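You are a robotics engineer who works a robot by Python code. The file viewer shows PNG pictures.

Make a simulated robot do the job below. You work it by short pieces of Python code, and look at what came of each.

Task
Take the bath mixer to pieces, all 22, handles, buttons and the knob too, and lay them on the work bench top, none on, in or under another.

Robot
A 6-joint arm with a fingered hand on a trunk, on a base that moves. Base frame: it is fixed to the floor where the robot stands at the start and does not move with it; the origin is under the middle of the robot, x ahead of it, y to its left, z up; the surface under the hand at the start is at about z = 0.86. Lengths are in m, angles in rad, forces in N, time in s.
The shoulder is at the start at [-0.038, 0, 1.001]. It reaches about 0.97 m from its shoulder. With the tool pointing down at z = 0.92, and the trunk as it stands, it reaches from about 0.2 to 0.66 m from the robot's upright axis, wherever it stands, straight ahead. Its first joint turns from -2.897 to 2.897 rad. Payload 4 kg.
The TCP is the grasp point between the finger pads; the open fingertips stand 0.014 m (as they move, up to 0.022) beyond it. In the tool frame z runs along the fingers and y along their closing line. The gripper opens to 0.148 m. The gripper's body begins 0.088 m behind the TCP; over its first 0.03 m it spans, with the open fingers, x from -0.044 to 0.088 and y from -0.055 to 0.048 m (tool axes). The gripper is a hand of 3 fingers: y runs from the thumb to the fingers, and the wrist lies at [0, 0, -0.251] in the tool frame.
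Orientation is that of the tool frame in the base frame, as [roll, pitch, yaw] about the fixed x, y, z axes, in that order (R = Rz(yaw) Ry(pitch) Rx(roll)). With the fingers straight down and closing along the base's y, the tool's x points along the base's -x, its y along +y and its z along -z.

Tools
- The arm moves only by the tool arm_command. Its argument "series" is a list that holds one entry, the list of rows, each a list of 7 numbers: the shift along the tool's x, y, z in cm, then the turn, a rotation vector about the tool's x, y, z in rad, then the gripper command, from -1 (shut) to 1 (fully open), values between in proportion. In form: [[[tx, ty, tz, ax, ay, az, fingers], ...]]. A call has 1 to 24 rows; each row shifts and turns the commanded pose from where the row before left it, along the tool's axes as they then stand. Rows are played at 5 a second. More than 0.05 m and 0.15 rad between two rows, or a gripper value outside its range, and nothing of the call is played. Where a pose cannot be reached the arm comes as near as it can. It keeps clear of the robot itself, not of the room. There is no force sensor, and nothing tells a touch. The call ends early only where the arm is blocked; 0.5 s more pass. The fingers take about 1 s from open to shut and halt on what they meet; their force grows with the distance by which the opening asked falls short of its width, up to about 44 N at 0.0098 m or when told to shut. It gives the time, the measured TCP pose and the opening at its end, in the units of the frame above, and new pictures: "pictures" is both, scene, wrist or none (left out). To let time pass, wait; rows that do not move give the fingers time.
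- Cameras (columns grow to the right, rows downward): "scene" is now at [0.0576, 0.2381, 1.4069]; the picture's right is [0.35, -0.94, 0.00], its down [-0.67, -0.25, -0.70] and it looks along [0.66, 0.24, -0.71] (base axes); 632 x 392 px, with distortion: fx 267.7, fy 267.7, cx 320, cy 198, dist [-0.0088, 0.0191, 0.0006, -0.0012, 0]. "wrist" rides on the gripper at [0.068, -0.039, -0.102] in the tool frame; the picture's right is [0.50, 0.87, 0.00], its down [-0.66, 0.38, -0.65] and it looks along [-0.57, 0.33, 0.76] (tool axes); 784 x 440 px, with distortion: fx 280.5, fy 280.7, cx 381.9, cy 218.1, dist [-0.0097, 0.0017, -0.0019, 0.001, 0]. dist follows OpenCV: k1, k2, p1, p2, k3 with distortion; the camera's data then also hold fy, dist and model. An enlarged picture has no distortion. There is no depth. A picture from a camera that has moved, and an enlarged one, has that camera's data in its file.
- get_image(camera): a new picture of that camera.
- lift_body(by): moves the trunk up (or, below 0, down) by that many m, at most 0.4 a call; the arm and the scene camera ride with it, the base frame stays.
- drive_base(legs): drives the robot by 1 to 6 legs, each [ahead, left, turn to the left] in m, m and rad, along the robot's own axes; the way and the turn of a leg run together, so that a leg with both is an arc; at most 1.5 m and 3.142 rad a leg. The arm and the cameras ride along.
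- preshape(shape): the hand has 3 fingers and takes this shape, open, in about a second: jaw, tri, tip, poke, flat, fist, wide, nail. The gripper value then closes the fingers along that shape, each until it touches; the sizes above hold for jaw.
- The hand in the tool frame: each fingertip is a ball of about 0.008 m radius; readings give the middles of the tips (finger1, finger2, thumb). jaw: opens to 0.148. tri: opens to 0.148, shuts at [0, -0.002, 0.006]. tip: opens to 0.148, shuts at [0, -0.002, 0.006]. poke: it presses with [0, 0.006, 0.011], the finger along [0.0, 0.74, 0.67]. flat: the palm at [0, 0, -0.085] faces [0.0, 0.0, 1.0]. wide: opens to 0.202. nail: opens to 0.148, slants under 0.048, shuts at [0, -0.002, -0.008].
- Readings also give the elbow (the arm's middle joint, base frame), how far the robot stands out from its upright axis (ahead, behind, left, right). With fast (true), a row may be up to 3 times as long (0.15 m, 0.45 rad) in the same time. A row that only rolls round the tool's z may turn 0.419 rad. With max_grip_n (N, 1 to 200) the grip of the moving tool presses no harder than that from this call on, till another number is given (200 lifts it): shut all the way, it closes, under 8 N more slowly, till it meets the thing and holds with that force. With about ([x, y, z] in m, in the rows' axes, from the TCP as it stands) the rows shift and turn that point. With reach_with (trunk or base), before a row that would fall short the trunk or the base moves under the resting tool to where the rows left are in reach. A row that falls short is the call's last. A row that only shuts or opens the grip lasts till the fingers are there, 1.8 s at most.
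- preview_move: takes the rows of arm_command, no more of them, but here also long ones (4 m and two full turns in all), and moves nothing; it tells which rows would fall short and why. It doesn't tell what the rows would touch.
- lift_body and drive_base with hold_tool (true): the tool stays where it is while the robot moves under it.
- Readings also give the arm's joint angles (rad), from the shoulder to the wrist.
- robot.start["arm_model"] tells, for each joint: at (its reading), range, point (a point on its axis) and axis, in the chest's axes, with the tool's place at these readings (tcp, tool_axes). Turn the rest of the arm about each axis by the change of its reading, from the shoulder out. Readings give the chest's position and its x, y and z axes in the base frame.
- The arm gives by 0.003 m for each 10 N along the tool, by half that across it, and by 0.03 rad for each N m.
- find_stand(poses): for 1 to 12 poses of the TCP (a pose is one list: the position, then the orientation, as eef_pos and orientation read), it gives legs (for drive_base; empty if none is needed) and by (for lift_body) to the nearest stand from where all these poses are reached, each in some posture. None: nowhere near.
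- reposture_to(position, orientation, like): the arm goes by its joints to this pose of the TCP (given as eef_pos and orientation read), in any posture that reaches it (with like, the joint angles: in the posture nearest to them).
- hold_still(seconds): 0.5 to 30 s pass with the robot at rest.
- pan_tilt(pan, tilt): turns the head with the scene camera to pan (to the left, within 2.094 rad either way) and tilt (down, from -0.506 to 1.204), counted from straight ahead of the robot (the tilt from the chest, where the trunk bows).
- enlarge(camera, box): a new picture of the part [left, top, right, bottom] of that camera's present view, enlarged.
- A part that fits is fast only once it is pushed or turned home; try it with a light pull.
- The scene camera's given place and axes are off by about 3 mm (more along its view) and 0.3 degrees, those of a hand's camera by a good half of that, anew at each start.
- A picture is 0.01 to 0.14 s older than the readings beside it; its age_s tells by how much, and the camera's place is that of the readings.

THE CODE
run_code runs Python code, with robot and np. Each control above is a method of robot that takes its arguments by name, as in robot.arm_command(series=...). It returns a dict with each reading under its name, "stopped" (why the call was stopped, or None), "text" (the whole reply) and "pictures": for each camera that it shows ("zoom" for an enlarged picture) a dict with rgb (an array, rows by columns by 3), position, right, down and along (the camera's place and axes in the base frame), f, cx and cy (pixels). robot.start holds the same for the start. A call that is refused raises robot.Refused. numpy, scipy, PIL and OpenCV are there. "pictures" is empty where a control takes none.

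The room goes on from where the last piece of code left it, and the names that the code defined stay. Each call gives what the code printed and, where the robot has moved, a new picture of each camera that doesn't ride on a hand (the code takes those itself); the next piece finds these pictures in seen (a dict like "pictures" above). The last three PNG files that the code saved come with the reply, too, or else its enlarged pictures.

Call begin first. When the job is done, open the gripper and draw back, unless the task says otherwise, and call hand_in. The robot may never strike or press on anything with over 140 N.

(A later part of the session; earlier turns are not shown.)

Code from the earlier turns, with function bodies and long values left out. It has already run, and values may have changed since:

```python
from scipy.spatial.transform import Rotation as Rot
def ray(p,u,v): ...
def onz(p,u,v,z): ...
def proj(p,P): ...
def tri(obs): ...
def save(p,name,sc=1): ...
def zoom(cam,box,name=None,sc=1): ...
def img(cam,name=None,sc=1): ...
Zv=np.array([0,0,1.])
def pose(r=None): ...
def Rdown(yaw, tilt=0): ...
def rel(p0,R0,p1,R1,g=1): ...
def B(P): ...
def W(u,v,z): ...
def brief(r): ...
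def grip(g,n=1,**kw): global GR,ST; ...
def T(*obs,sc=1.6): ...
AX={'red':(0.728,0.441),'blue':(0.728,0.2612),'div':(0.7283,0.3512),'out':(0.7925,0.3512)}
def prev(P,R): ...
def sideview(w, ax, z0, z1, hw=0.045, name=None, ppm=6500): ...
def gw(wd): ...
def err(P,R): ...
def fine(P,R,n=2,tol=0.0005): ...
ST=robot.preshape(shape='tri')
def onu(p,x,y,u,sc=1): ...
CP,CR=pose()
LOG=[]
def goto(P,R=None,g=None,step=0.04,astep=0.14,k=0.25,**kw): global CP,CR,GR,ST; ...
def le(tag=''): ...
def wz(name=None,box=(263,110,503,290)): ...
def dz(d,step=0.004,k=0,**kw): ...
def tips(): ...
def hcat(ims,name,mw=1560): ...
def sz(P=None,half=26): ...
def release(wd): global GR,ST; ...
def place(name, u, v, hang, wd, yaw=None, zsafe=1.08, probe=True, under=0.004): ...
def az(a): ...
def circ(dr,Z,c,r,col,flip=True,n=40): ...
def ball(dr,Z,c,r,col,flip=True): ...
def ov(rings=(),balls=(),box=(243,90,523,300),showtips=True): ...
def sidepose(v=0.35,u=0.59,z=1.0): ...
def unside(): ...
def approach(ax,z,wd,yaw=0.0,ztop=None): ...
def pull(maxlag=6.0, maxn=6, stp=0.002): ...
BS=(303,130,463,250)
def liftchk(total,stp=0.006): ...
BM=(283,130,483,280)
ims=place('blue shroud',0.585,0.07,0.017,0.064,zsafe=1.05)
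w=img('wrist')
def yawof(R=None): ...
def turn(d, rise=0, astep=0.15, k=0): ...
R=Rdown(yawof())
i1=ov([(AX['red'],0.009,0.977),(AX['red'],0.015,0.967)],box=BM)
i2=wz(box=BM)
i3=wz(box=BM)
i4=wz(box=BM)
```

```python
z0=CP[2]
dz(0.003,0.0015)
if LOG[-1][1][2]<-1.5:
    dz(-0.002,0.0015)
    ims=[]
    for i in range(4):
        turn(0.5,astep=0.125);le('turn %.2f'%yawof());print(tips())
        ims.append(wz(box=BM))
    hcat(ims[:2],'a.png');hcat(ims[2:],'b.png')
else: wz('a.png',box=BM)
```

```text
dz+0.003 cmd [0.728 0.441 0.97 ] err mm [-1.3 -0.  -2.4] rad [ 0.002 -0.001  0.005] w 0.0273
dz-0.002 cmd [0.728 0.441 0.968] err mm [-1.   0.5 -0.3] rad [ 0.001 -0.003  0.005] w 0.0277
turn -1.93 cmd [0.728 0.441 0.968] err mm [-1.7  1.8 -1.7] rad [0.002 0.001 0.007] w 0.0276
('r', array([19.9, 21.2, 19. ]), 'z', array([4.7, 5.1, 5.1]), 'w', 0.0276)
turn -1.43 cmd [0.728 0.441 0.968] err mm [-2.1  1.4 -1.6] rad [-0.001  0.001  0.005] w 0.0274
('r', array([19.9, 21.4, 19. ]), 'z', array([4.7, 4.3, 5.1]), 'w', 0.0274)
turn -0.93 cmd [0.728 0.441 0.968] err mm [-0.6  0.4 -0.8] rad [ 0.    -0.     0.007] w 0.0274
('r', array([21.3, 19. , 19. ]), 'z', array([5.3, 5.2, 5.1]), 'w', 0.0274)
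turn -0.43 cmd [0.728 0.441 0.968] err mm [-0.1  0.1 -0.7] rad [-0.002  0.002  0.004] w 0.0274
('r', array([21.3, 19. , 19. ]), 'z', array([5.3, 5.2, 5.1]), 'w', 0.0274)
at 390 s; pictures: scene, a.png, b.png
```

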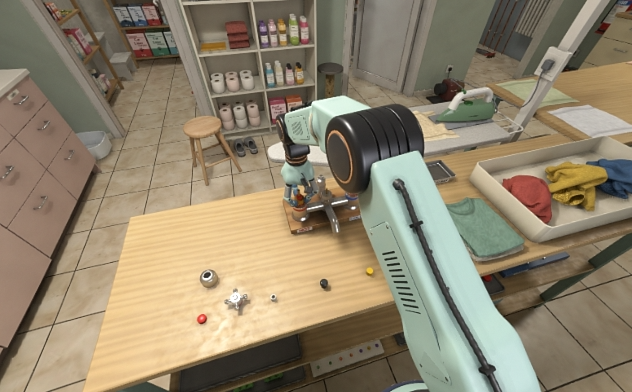

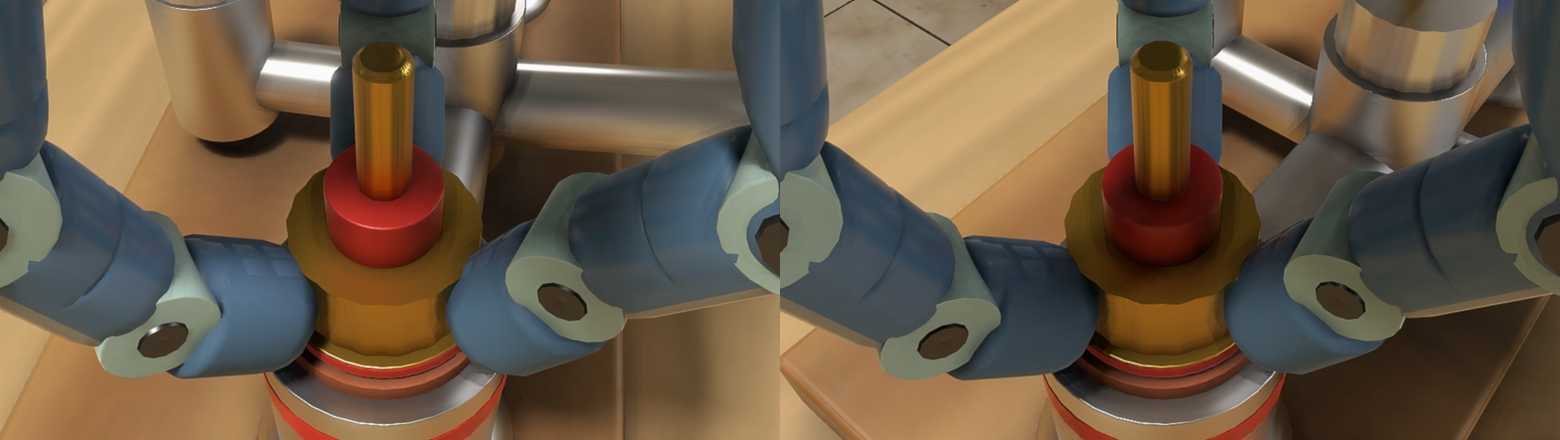

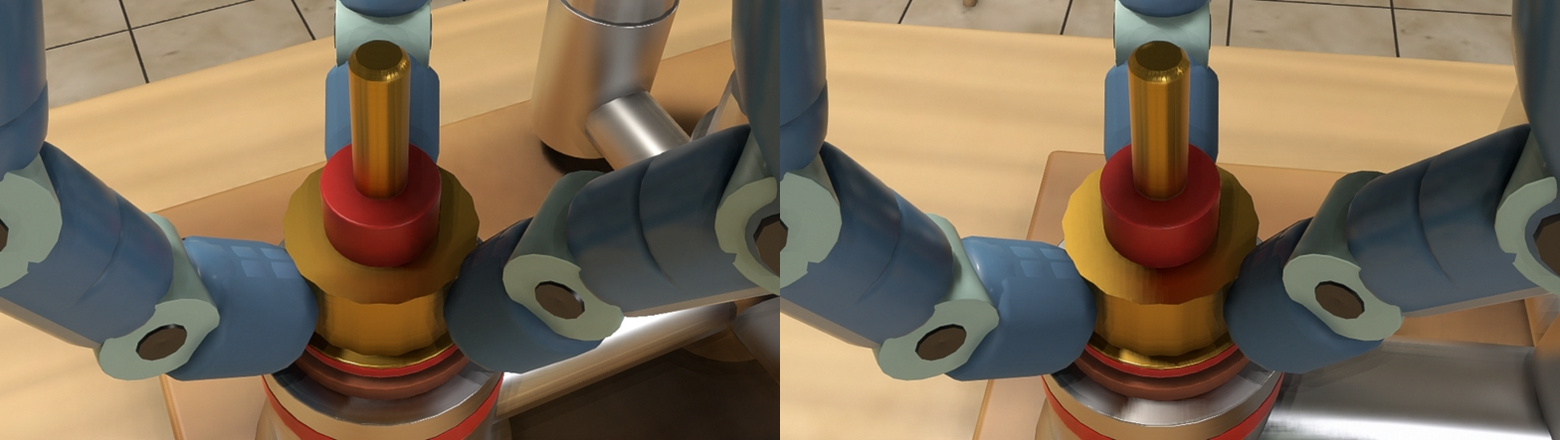

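```python
ims=[]
for i in range(2):
    turn(0.9,rise=0.0002,astep=0.15);le('turn %.2f'%yawof());print(tips())
    ims.append(wz(box=BS[:1]+(110,463,230)))
dz(0.003,0.0015); print(ST['joint angles'])
hcat(ims,'a.png');wz('b.png',box=(303,110,463,230))
```

```text
turn 0.47 cmd [0.728  0.441  0.9682] err mm [ 1.3  0.1 -1.5] rad [-0.002  0.004  0.005] w 0.0275
('r', array([21.3, 20.8, 19. ]), 'z', array([5.2, 5.1, 5.1]), 'w', 0.0275)
turn 1.37 cmd [0.728  0.441  0.9684] err mm [ 0.2 -0.3 -1.3] rad [-0.001 -0.001  0.008] w 0.0271
('r', array([21.3, 21.9, 19. ]), 'z', array([5.2, 5. , 5.1]), 'w', 0.0271)
dz+0.003 cmd [0.728  0.441  0.9714] err mm [ 0.2 -0.3 -3.8] rad [-0.001  0.002  0.008] w 0.027
[-0.145, 0.833, 0.0, 1.183, -0.016, 1.042, -2.806]
at 394 s; pictures: scene, a.png, b.png
```

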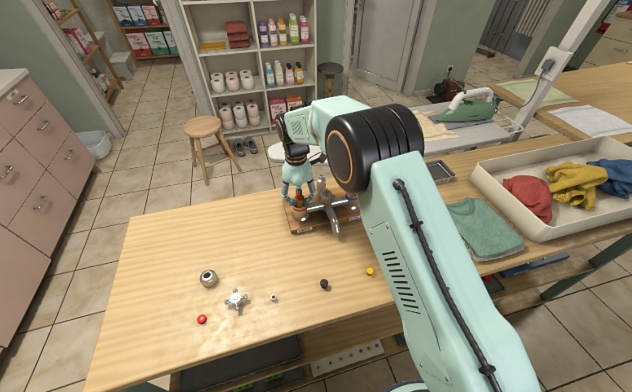

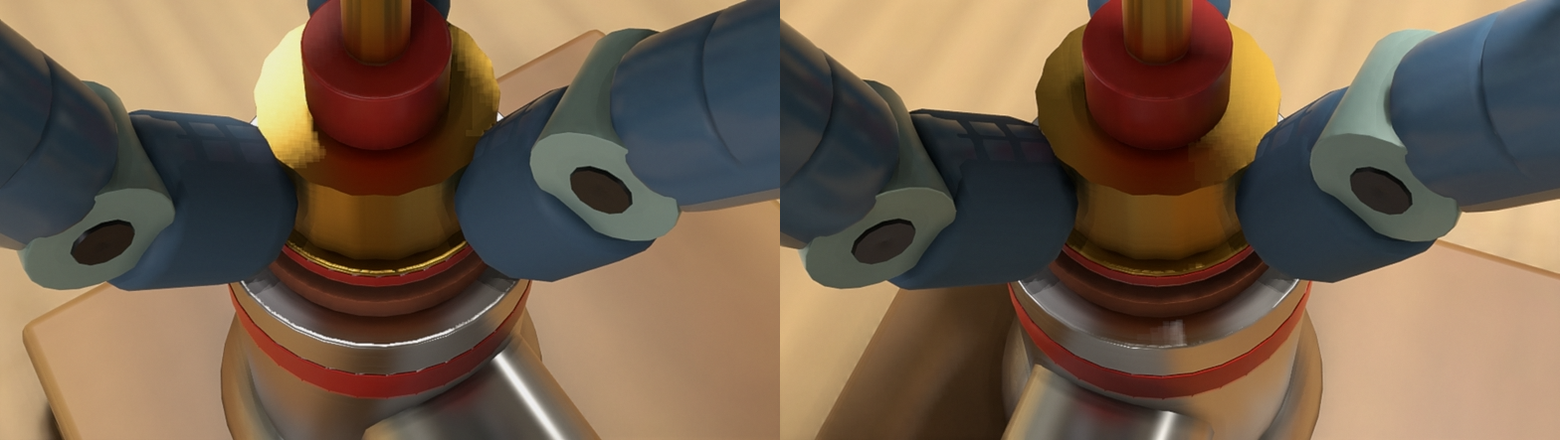

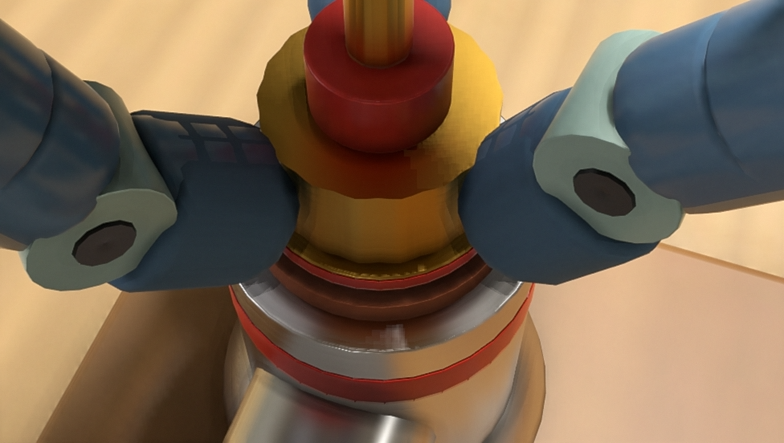

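```python
dz(-0.0035,0.002)
bx=(343,140,423,215)
i1=wz(box=bx); turn(-0.1,astep=0.05); le(); i2=wz(box=bx); turn(0.16,astep=0.08); le(); i3=wz(box=bx)
def crop(im): return im.crop((140,0,644,im.height))
hcat([crop(i) for i in(i1,i2,i3)],'a.png')
```

```text
dz-0.004 cmd [0.728  0.441  0.9679] err mm [ 0.3 -0.3 -0.7] rad [-0.002 -0.     0.002] w 0.0275
 cmd [0.728  0.441  0.9679] err mm [ 0.4 -0.  -0.8] rad [-0.003 -0.     0.001] w 0.0269
 cmd [0.728  0.441  0.9679] err mm [ 0.4 -0.  -0.9] rad [-0.003 -0.001  0.003] w 0.027
at 397 s; pictures: scene, a.png
```

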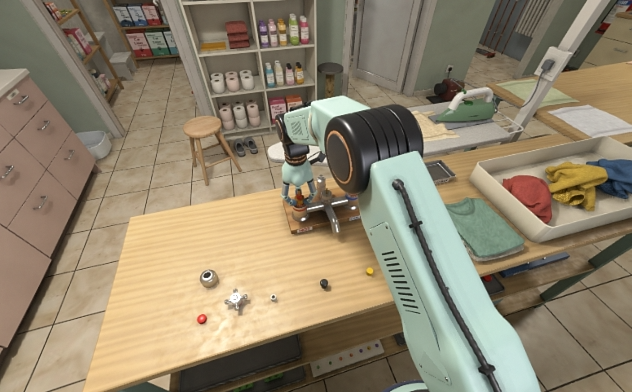

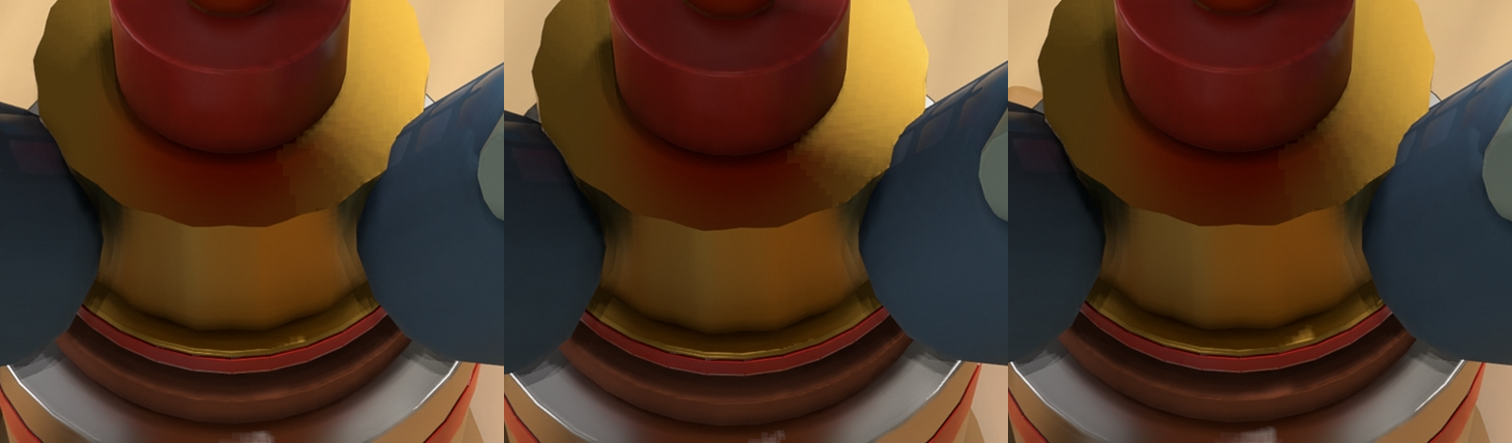

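```python
def rewind(ax,z,wd,to=-4.25):
    global CP,CR
    release(wd)
    y=yawof()
    goto(W(*ax,z),CR,step=0.003,k=0)
    turn(to-y,astep=0.4,k=0.2)
    goto(W(*ax,z),Rdown(to),k=0.2)
def stroke(to=1.35,rise=0.0015,force=20,pre=0.0005):
    grip(-1,max_grip_n=force); t0=tips()
    y=yawof(); es=[]
    goto(CP+Zv*pre,CR,k=0)
    for i in range(3):
        turn((to-y)/3,rise=rise/3,astep=0.2); es.append((round(float(LOG[-1][1][2]),1),round(float(LOG[-1][2][2]),3)))
    print('stroke z %.4f'%CP[2],es,t0,tips())
def test(d=0.003):
    goto(CP+Zv*d,CR,step=0.0015,k=0); e=LOG[-1][1][2]
    if e>-1.8:
        goto(CP+Zv*0.002,CR,step=0.001,k=0); e2=LOG[-1][1][2]; print('test',round(e,1),round(e2,1),'z %.4f'%CP[2],tips())
        if e2>-2.0: return True
        d+=0.002
    else: print('test',round(e,1),'z %.4f'%CP[2])
    goto(CP-Zv*d,CR,step=0.002,k=0); return False
rewind(AX['red'],0.968,0.046); print(ST['joint angles'])
i1=ov([(AX['red'],0.009,0.977),(AX['red'],0.015,0.967)],box=BM)
stroke(); free=test(); print(free)
hcat([i1,wz(box=BM)],'a.png')
```

```text
[-0.143, 0.836, 0.0, 1.182, -0.01, 1.042, 2.817]
stroke z 0.9697 [(-0.6, 0.0), (-1.4, -0.003), (-0.6, 0.004)] ('r', array([21.1, 22.4, 19.7]), 'z', array([6.7, 6.1, 5.4]), 'w', 0.0239) ('r', array([20. , 20. , 18.8]), 'z', array([4.9, 6.3, 5.8]), 'w', 0.0253)
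test -3.3 z 0.9727
False
at 414 s; pictures: scene, a.png
```

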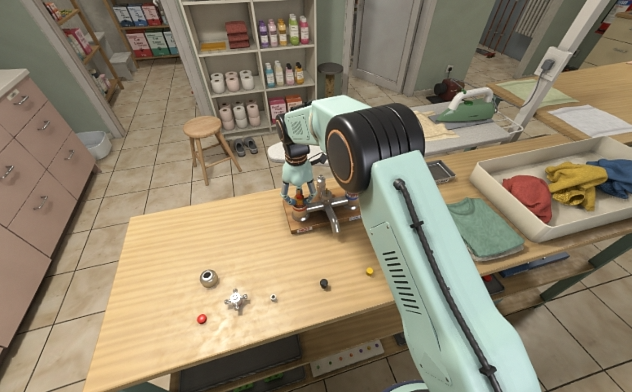

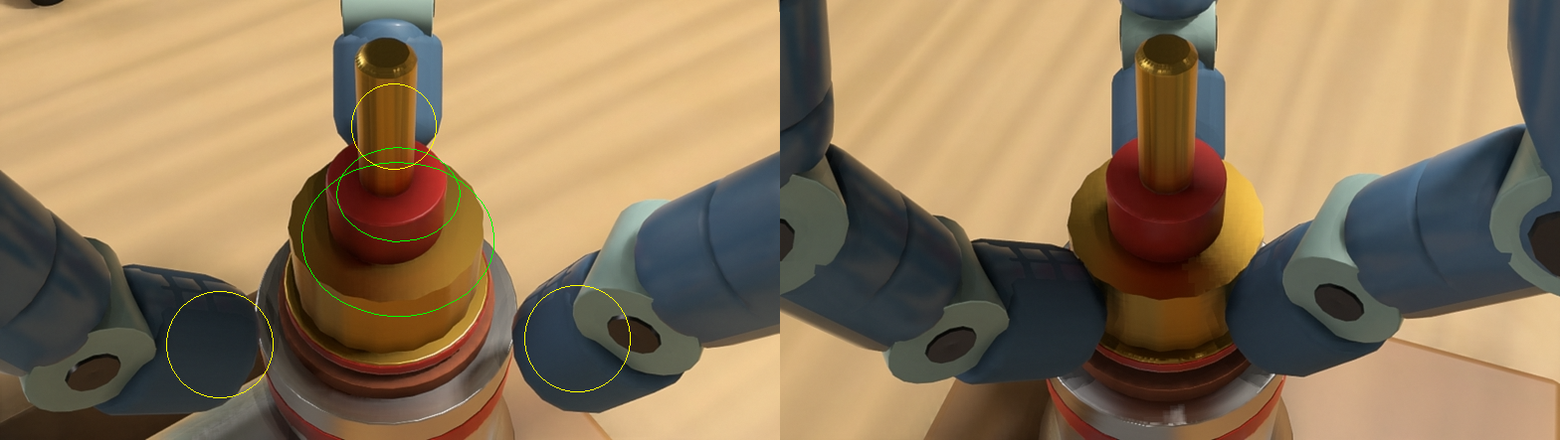

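```python
for n in range(2):
    rewind(AX['red'],CP[2]-0.0005,0.046)
    stroke(); free=test()
    if free: break
print(free)
hcat([wz(box=BM),sz(None,22)],'a.png')
```

```text
stroke z 0.9711 [(-1.7, 0.002), (-2.1, 0.004), (-2.6, -0.0)] ('r', array([20.2, 21.8, 20.3]), 'z', array([6.1, 6.8, 6. ]), 'w', 0.0238) ('r', array([19.6, 21.6, 20.2]), 'z', array([5.8, 6.2, 4.9]), 'w', 0.0255)
test -5.4 z 0.9741
stroke z 0.9726 [(-0.9, 0.006), (-0.6, 0.004), (-1.3, 0.004)] ('r', array([20.4, 20.5, 18.7]), 'z', array([6. , 6. , 5.5]), 'w', 0.0263) ('r', array([20.2, 19.8, 18.8]), 'z', array([6.1, 5.7, 4.9]), 'w', 0.0264)
test -1.6 -2.8 z 0.9776 ('r', array([20.2, 19.8, 18.8]), 'z', array([6.1, 5.7, 4.9]), 'w', 0.0264)
False
at 450 s; pictures: scene, a.png
```

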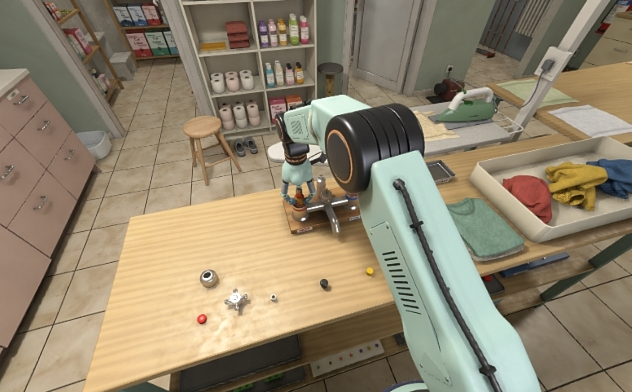

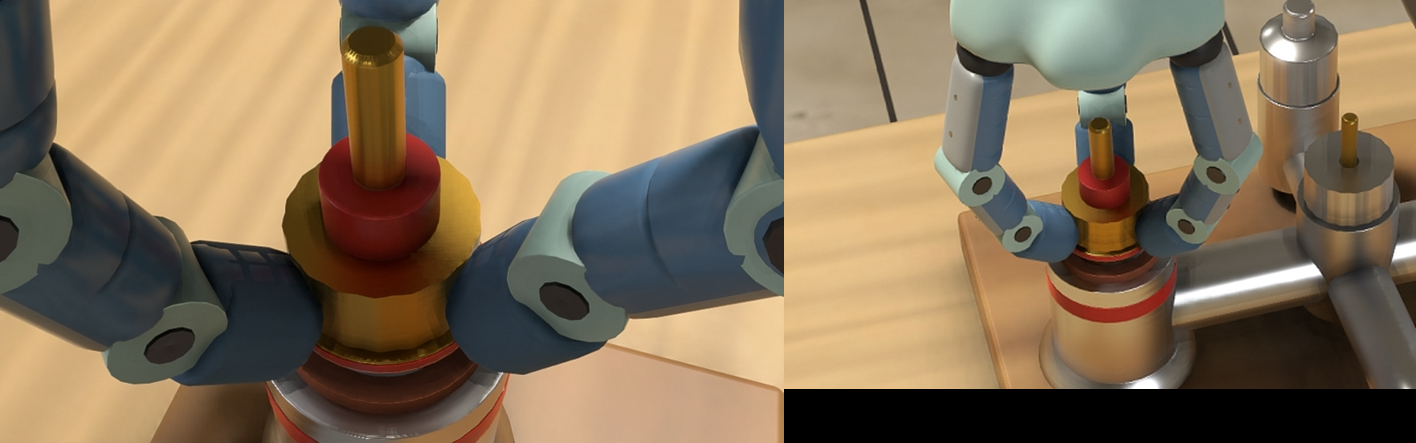

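```python
es=[]
for i in range(6):
    goto(CP+Zv*0.002,CR,step=0.001,k=0); e=LOG[-1][1]; es.append(e.round(1))
    if e[2]<-5: break
print(es,CP[2],tips())
hcat([wz(box=BM),sz(None,22)],'a.png')
```

```text
[array([ 1. ,  0.2, -0.9]), array([ 1.7,  0.1, -1.5]), array([-0.6,  0.9, -3.4]), array([ 0.5,  0.5, -4.3]), array([-0.1, -0.1, -2.5]), array([ 0.5, -0.6, -2.5])] 0.9846351999999996 ('r', array([19.9, 19.7, 18.8]), 'z', array([6.8, 5.6, 4.9]), 'w', 0.0266)
at 455 s; pictures: scene, a.png
```

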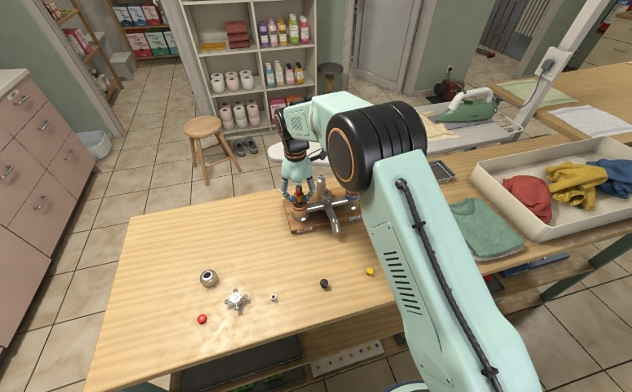

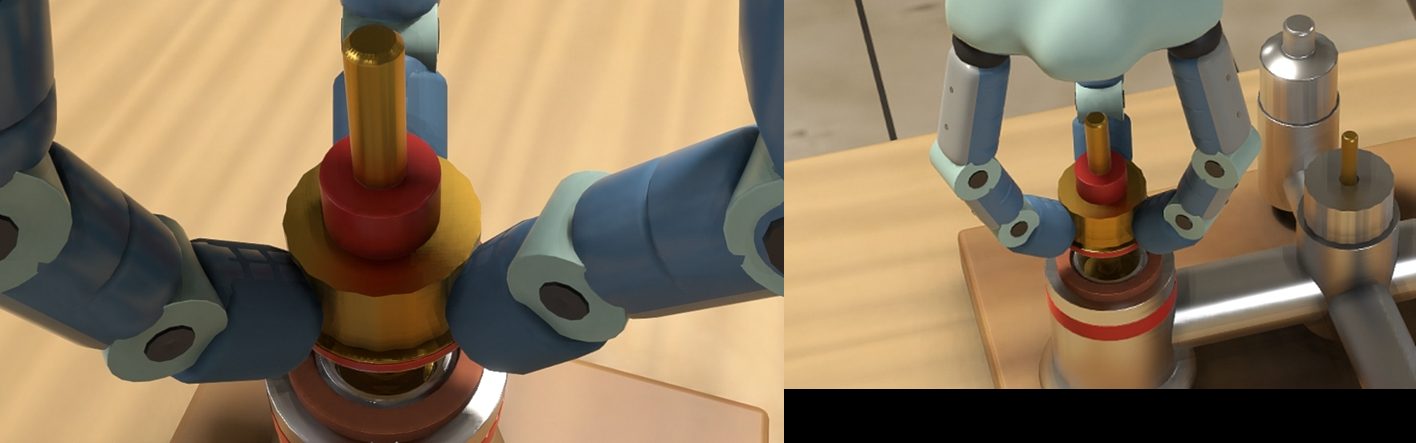

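```python
es=[]
for i in range(12):
    goto(CP+Zv*0.004,CR,step=0.002,k=0); e=LOG[-1][1]; es.append(float(e[2].round(1)))
    if e[2]<-6: break
print(es,CP[2],tips())
hcat([wz(box=BM),sz(CP-Zv*0.04,28)],'a.png')
```

```text
[-1.4, -1.7, -2.4, -4.3, -4.4, -3.4, -2.3, -2.5, -3.5, -2.5, -2.6, -3.7] 1.0326351999999996 ('r', array([19.7, 19.7, 18.8]), 'z', array([5.7, 5.6, 4.9]), 'w', 0.0264)
at 464 s; pictures: scene, a.png
```

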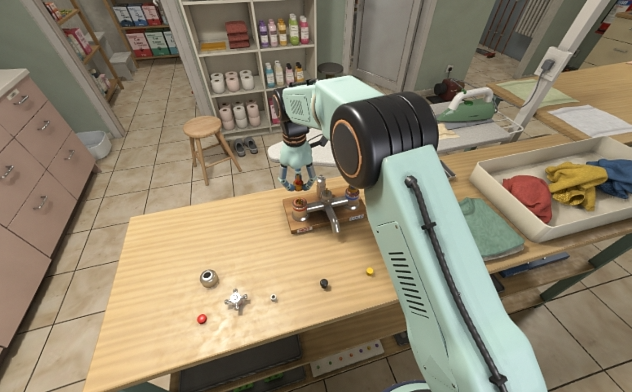

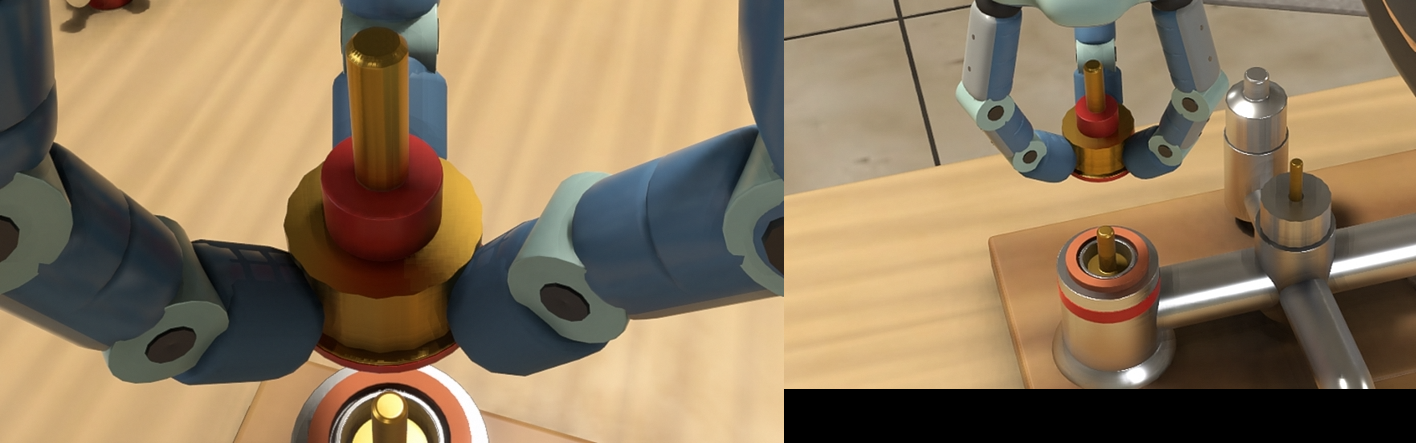

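```python
def rezero(n=3):
    # re-estimate the commanded pose from a few readings in free air
    global CP,CR
    P,R=CP.copy(),CR; es=[];as_=[]
    for i in range(n):
        goto(P+Zv*0.004*(i+1),R,k=0); es.append(W(*LOG[-1][1])/1000); as_.append(LOG[-1][2])
    CP=CP+np.mean(es,0); CR=Rot.from_rotvec(np.mean(as_,0))*CR
    print('rezero',(B(np.mean(es,0))*1000).round(1))
rezero()
goto(np.r_[CP[:2],1.06],CR)
turn(-1.3,astep=0.2,k=0.3)
ims=place('red headwork',0.585,0.645,0.027,0.048,yaw=0.0,zsafe=1.06,under=0.013)
hcat(ims,'a.png')
```

```text
rezero [ 0.3 -0.2 -2.6]
 cmd [0.585 0.645 0.894] err mm [-0.7  0.3 -1.4] rad [ 0.004 -0.002  0.003] w 0.0259
errs [np.float64(-0.6), np.float64(-0.3), np.float64(-0.3), np.float64(0.5), np.float64(0.4), np.float64(0.7), np.float64(0.1), np.float64(0.8), np.float64(1.5), np.float64(2.9)] contact z 0.8817 expected 0.8880
at 482 s; pictures: scene, a.png
```

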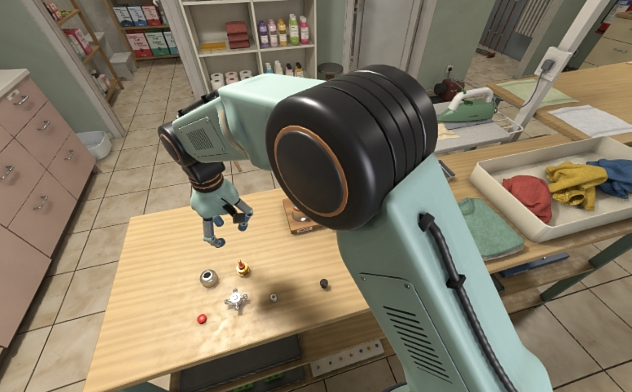

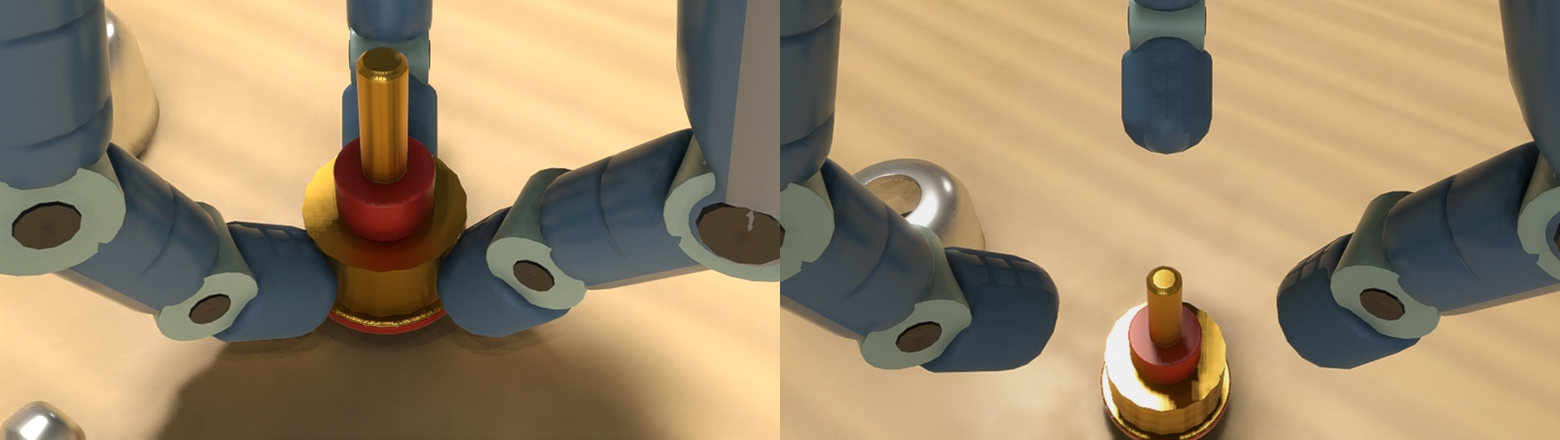

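```python
def rewind(ax,z,wd,to=-4.25):
    release(wd)
    y=yawof()
    goto(W(*ax,z),CR,step=0.003,k=0.3)
    turn(to-y,astep=0.4,k=0.3)
    goto(W(*ax,z),Rdown(to),k=0.3)
def setyaw(to):
    turn(to-yawof(),astep=0.4,k=0.25)
def unscrew(ax,z,wd,y0,y1,n,first=False,force=20):
    for i in range(n):
        if not(first and i==0): rewind(ax,CP[2]-0.0005,wd,to=y0)
        stroke(to=y1,force=force,rise=0.0013); 
        if test(): return True
    return False
goto(W(*AX['blue'],1.06),Rdown(0.0),g=gw(0.048)); setyaw(-4.5); print(ST['joint angles'])
approach(AX['blue'],0.9675,0.048,yaw=-4.5)
i1=ov([(AX['blue'],0.009,0.977),(AX['blue'],0.015,0.967)],box=BM)
free=unscrew(AX['blue'],0.9675,0.048,-4.5,1.1,2,first=True);print(free,ST['joint angles'])
hcat([i1,wz(box=BM)],'a.png')
```

```text
[0.143, 0.738, 0.0, 1.093, 0.012, 1.23, 2.78]
 cmd [0.728  0.2612 0.9675] err mm [-1.1 -0.2 -0.7] rad [ 0.001 -0.002  0.007] w 0.0493
stroke z 0.9693 [(-1.7, 0.007), (-1.1, 0.01), (-1.0, 0.009)] ('r', array([19.9, 20.7, 20.8]), 'z', array([5.2, 5. , 5.5]), 'w', 0.0302) ('r', array([20.8, 17.6, 20.7]), 'z', array([4.9, 5.7, 5.3]), 'w', 0.0291)
test -3.5 z 0.9723
stroke z 0.9702 [(-1.4, 0.005), (-1.4, 0.003), (-1.6, -0.003)] ('r', array([21.6, 19.5, 20.1]), 'z', array([5.7, 5.4, 4.8]), 'w', 0.0278) ('r', array([19.6, 19.8, 21.3]), 'z', array([4.9, 5.2, 5.4]), 'w', 0.0281)
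test -4.2 z 0.9732
False [0.143, 0.834, 0.0, 1.178, 0.017, 1.047, -2.824]
at 522 s; pictures: scene, a.png
```

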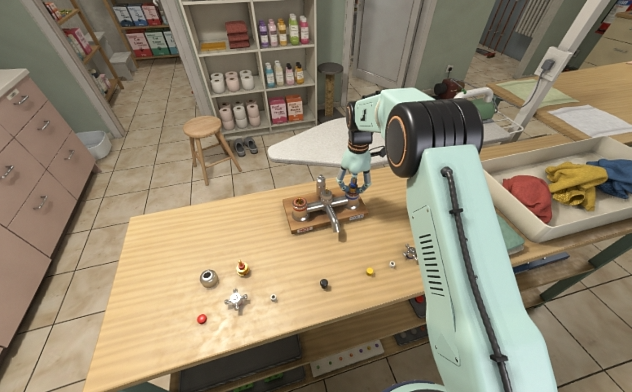

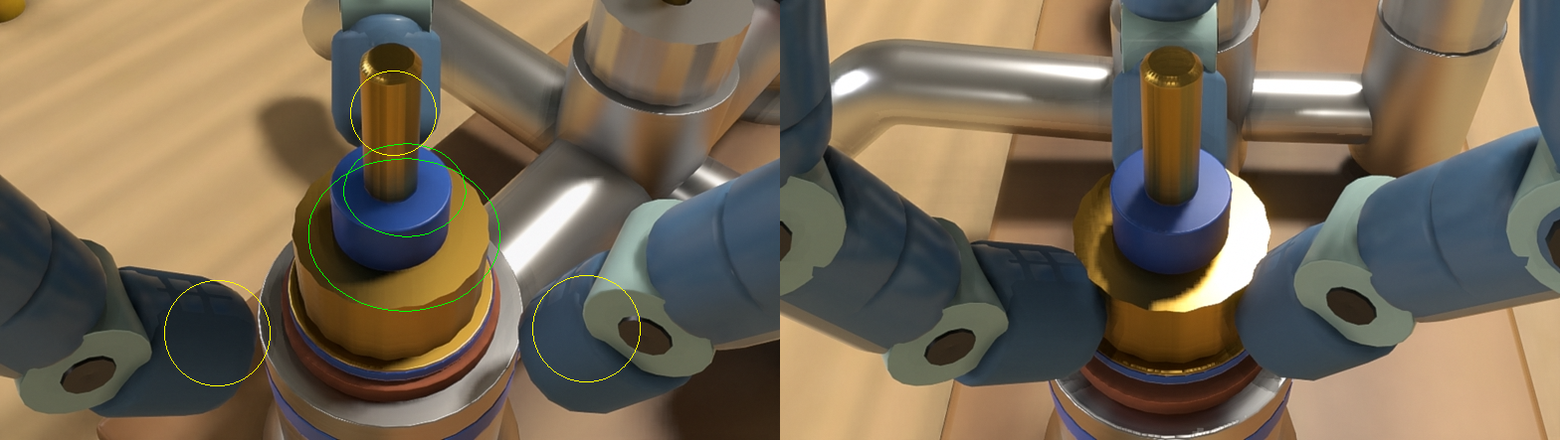

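```python
free=unscrew(AX['blue'],0,0.048,-4.5,1.1,2);print(free)
if free:
    if liftchk(0.018): dz(0.04,0.006); rezero()
hcat([wz(box=BM),sz(CP-Zv*0.04,28)],'a.png')
```

```text
stroke z 0.9717 [(-1.2, -0.002), (-1.2, 0.0), (-1.2, 0.009)] ('r', array([20.6, 20.2, 23. ]), 'z', array([5.9, 6.2, 5.8]), 'w', 0.0285) ('r', array([19.6, 19.1, 22.5]), 'z', array([5.3, 6.2, 5.5]), 'w', 0.0276)
test -3.9 z 0.9747
stroke z 0.9728 [(-0.3, -0.0), (-1.6, 0.002), (-1.1, 0.004)] ('r', array([22. , 20.3, 24.1]), 'z', array([5.4, 6.9, 6.4]), 'w', 0.0276) ('r', array([19.8, 19.3, 21. ]), 'z', array([4.9, 6.2, 5.3]), 'w', 0.0278)
test -1.5 -1.3 z 0.9778 ('r', array([20.3, 19.3, 22.6]), 'z', array([4.7, 6.1, 4.6]), 'w', 0.028)
True
lift errs [-3.0, -1.8, -1.3] ('r', array([20.3, 18.2, 22.6]), 'z', array([4.7, 6.1, 4.6]), 'w', 0.0279)
dz+0.040 cmd [0.7278 0.2614 1.0358] err mm [-0.3  0.6 -0.1] rad [ 0.    -0.    -0.001] w 0.0279
rezero [-0.5 -0.5 -1.4]
at 563 s; pictures: scene, a.png
```

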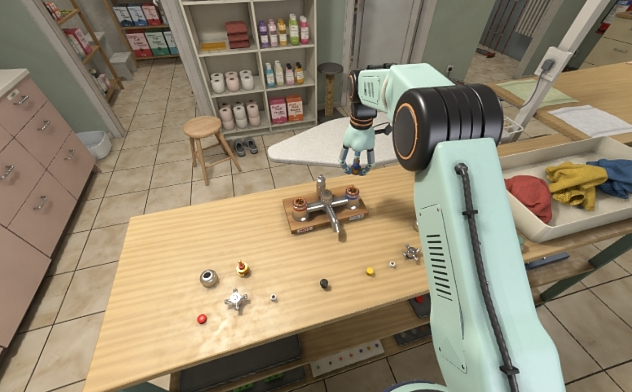

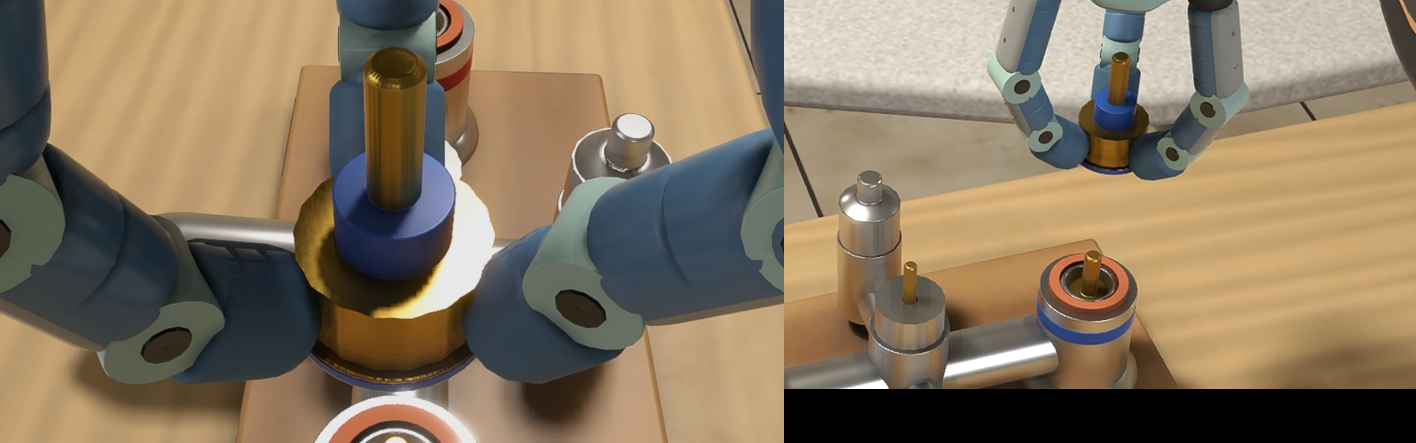

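```python
goto(np.r_[CP[:2],1.06],CR)
turn(-1.1,astep=0.2,k=0.3)
ims=place('blue headwork',0.585,0.165,0.023,0.048,yaw=0.0,zsafe=1.06,under=0.008)
hcat(ims,'a.png')
w=sidepose(0.39,0.58)
hcat([sideview(w,AX[k],0.92,0.985,0.03,ppm=8600) for k in('red','div','blue')],'b.png')
unside()
ims=[]
for k in('red','blue'):
    goto(W(AX[k][0]+0.04,AX[k][1],1.04),Rdown(-0.524),g=gw(0.1))
    w=img('wrist');c=proj(w,W(*AX[k],0.945)); ims.append(wz(box=(c[0]-60,max(0,c[1]-45),c[0]+60,c[1]+45)))
hcat(ims,'c.png')
```

```text
cmd [0.585 0.165 0.89 ] err mm [ 1.1 -1.5 -0.2] rad [-0.    -0.003  0.003] w 0.0278
errs [np.float64(1.1), np.float64(0.7), np.float64(1.7), np.float64(0.5), np.float64(1.7), np.float64(2.7)] contact z 0.8837 expected 0.8840
view elev 23.5
view elev 23.7
view elev 21.7
at 587 s; pictures: scene, a.png, b.png, c.png
```

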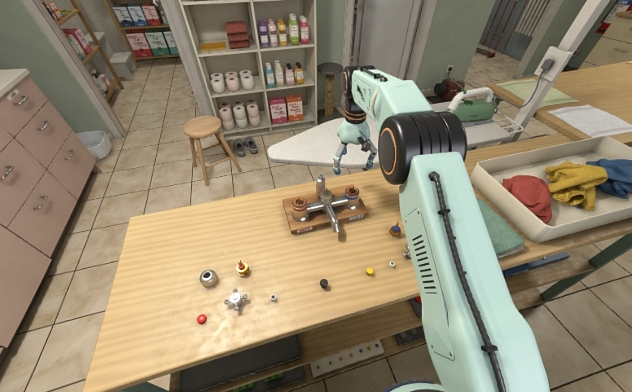

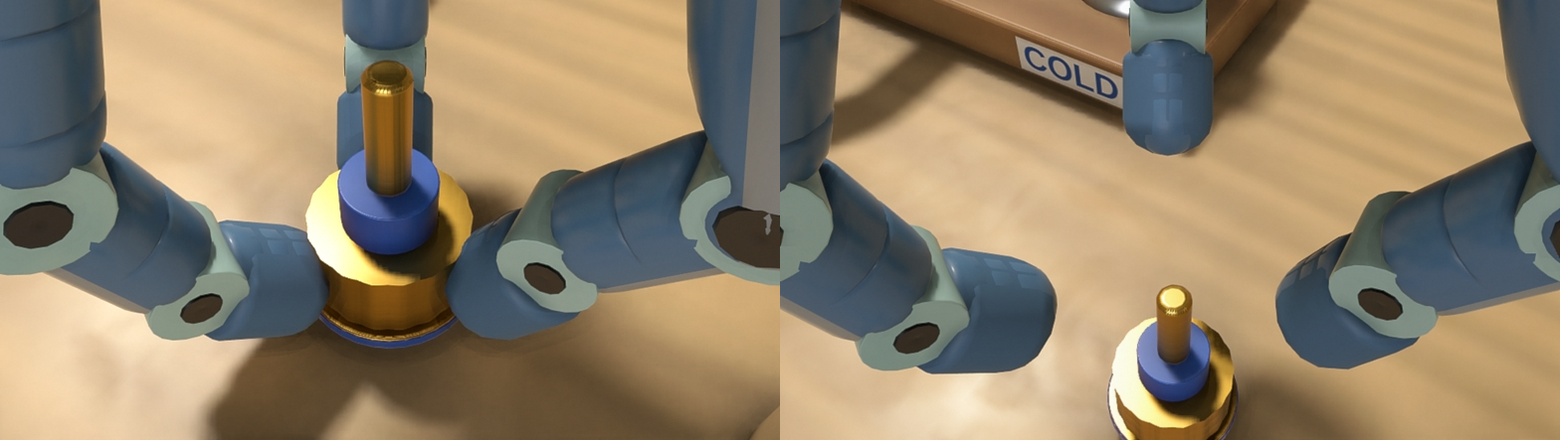

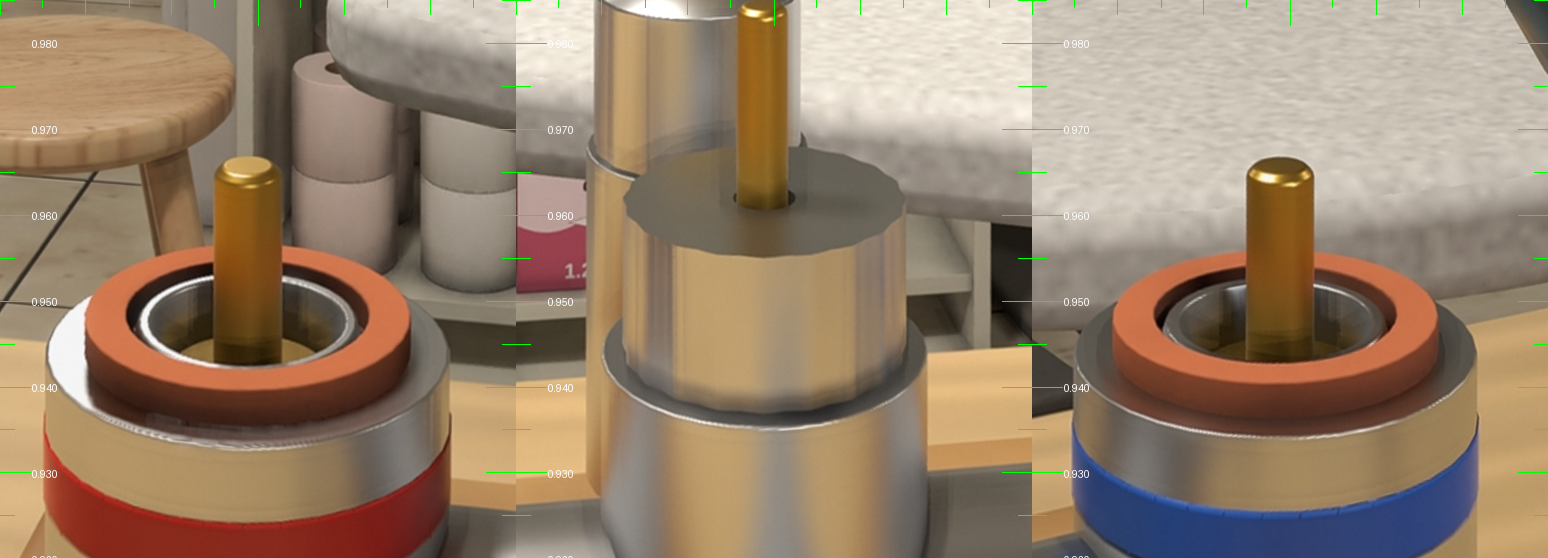

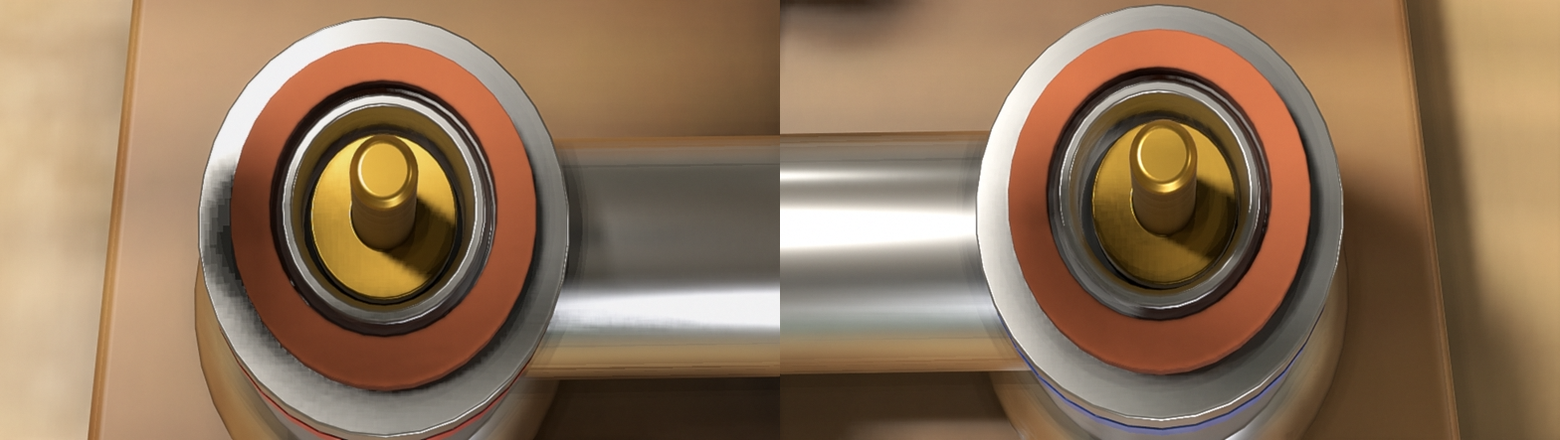

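```python
approach(AX['red'],0.9655,0.026,-0.524)
i1=ov([(AX['red'],0.004,0.965),(AX['red'],0.019,0.948)],box=BS)
grip(-1,max_grip_n=8);print(tips(),err(CP,CR))
ok=pull(maxlag=4.5)
i2=wz(box=BS)
if ok:
    ok=liftchk(0.024)
    if ok: dz(0.025,0.006)
hcat([i1,i2],'a.png');hcat([wz(box=BM),sz(CP-Zv*0.04,26)],'b.png')
```

```text
cmd [0.728  0.441  0.9655] err mm [ 0.2 -0.6 -0.5] rad [-0.004 -0.002  0.001] w 0.0253
('r', array([10. ,  8.7,  9.7]), 'z', array([6.3, 5.1, 4.9]), 'w', 0.0048) (array([ 0.1147, -0.6087, -0.4   ]), array([-0.0036, -0.0018,  0.0014]))
pull errs [1.1, 0.9, 0.6] risen 6.6 ('r', array([10. ,  8.7,  9.6]), 'z', array([6.3, 5.1, 6.3]), 'w', 0.0038)
lift errs [0.6, 0.1, 0.7, 1.2] ('r', array([10.2,  8.7, 10.8]), 'z', array([6. , 5.1, 6.5]), 'w', 0.0034)
dz+0.025 cmd [0.728  0.441  1.0205] err mm [-0.7 -0.6  0.6] rad [-0.004 -0.002  0.001] w 0.0034
at 600 s; pictures: scene, a.png, b.png
```

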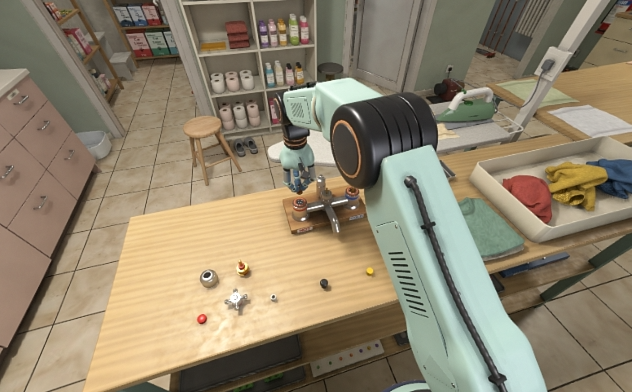

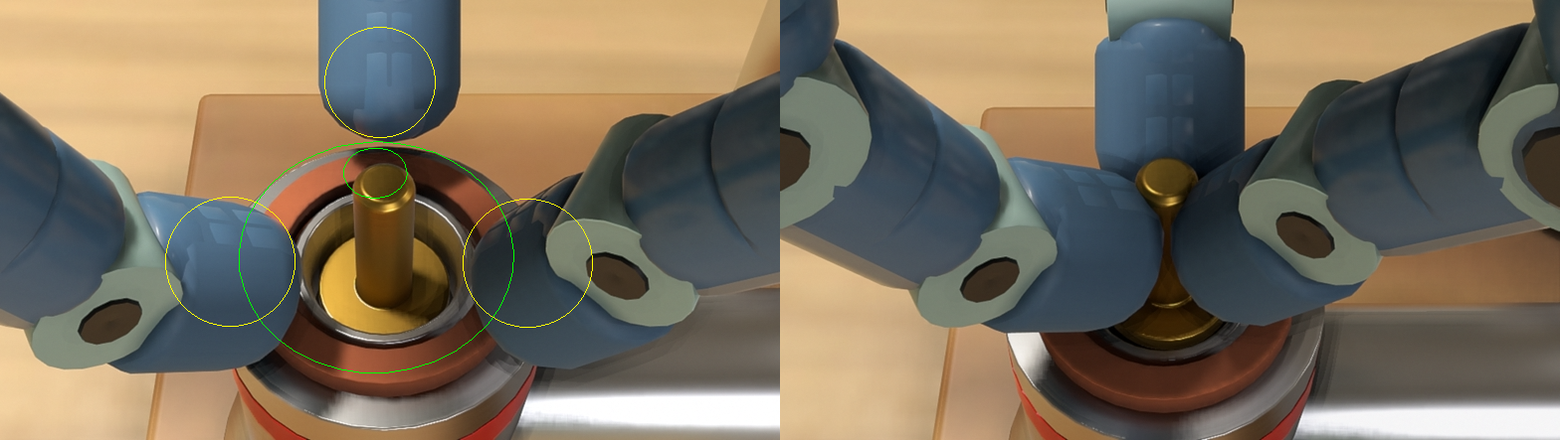

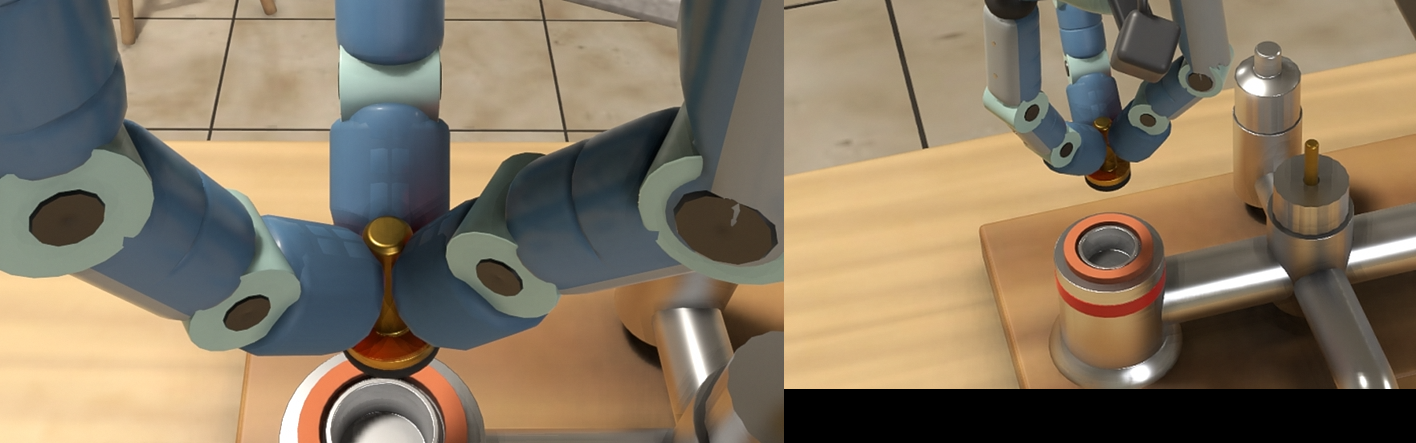

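```python
ims=place('red jumper',0.585,0.56,0.034,0.028,zsafe=1.05,under=0.009)
hcat(ims,'a.png')
approach(AX['blue'],0.9655,0.026,-0.524)
grip(-1,max_grip_n=8);print(tips(),err(CP,CR))
ok=pull(maxlag=4.5)
if ok:
    ok=liftchk(0.024)
    if ok: dz(0.025,0.006)
hcat([wz(box=BM),sz(CP-Zv*0.04,26)],'b.png')
```

```text
cmd [0.585 0.56  0.901] err mm [ 0.3 -0.6  0.1] rad [-0.003  0.001  0.002] w 0.0034
errs [np.float64(-0.0), np.float64(0.9), np.float64(-0.6), np.float64(-0.7), np.float64(-0.5), np.float64(1.3), np.float64(0.1), np.float64(1.1), np.float64(2.2)] contact z 0.8897 expected 0.8950
 cmd [0.728  0.2612 0.9655] err mm [-0.3 -0.9  0.4] rad [-0.     0.001  0.003] w 0.026
('r', array([9.2, 9.7, 9.9]), 'z', array([5.6, 6.2, 6.1]), 'w', 0.0044) (array([-0.4171, -0.8693,  0.7   ]), array([-0.0002,  0.0012,  0.0034]))
pull errs [0.5, -0.6, -0.9] risen 5.1 ('r', array([9.3, 9.7, 9.9]), 'z', array([4.3, 6.2, 6.1]), 'w', 0.0044)
lift errs [-0.7, -0.4, -0.4, -0.4] ('r', array([9.4, 9.7, 9.9]), 'z', array([5.9, 6.2, 4.5]), 'w', 0.0048)
dz+0.025 cmd [0.728  0.2612 1.0205] err mm [ 0.3 -1.   0.8] rad [-0.001 -0.001  0.003] w 0.0048
at 628 s; pictures: scene, a.png, b.png
```

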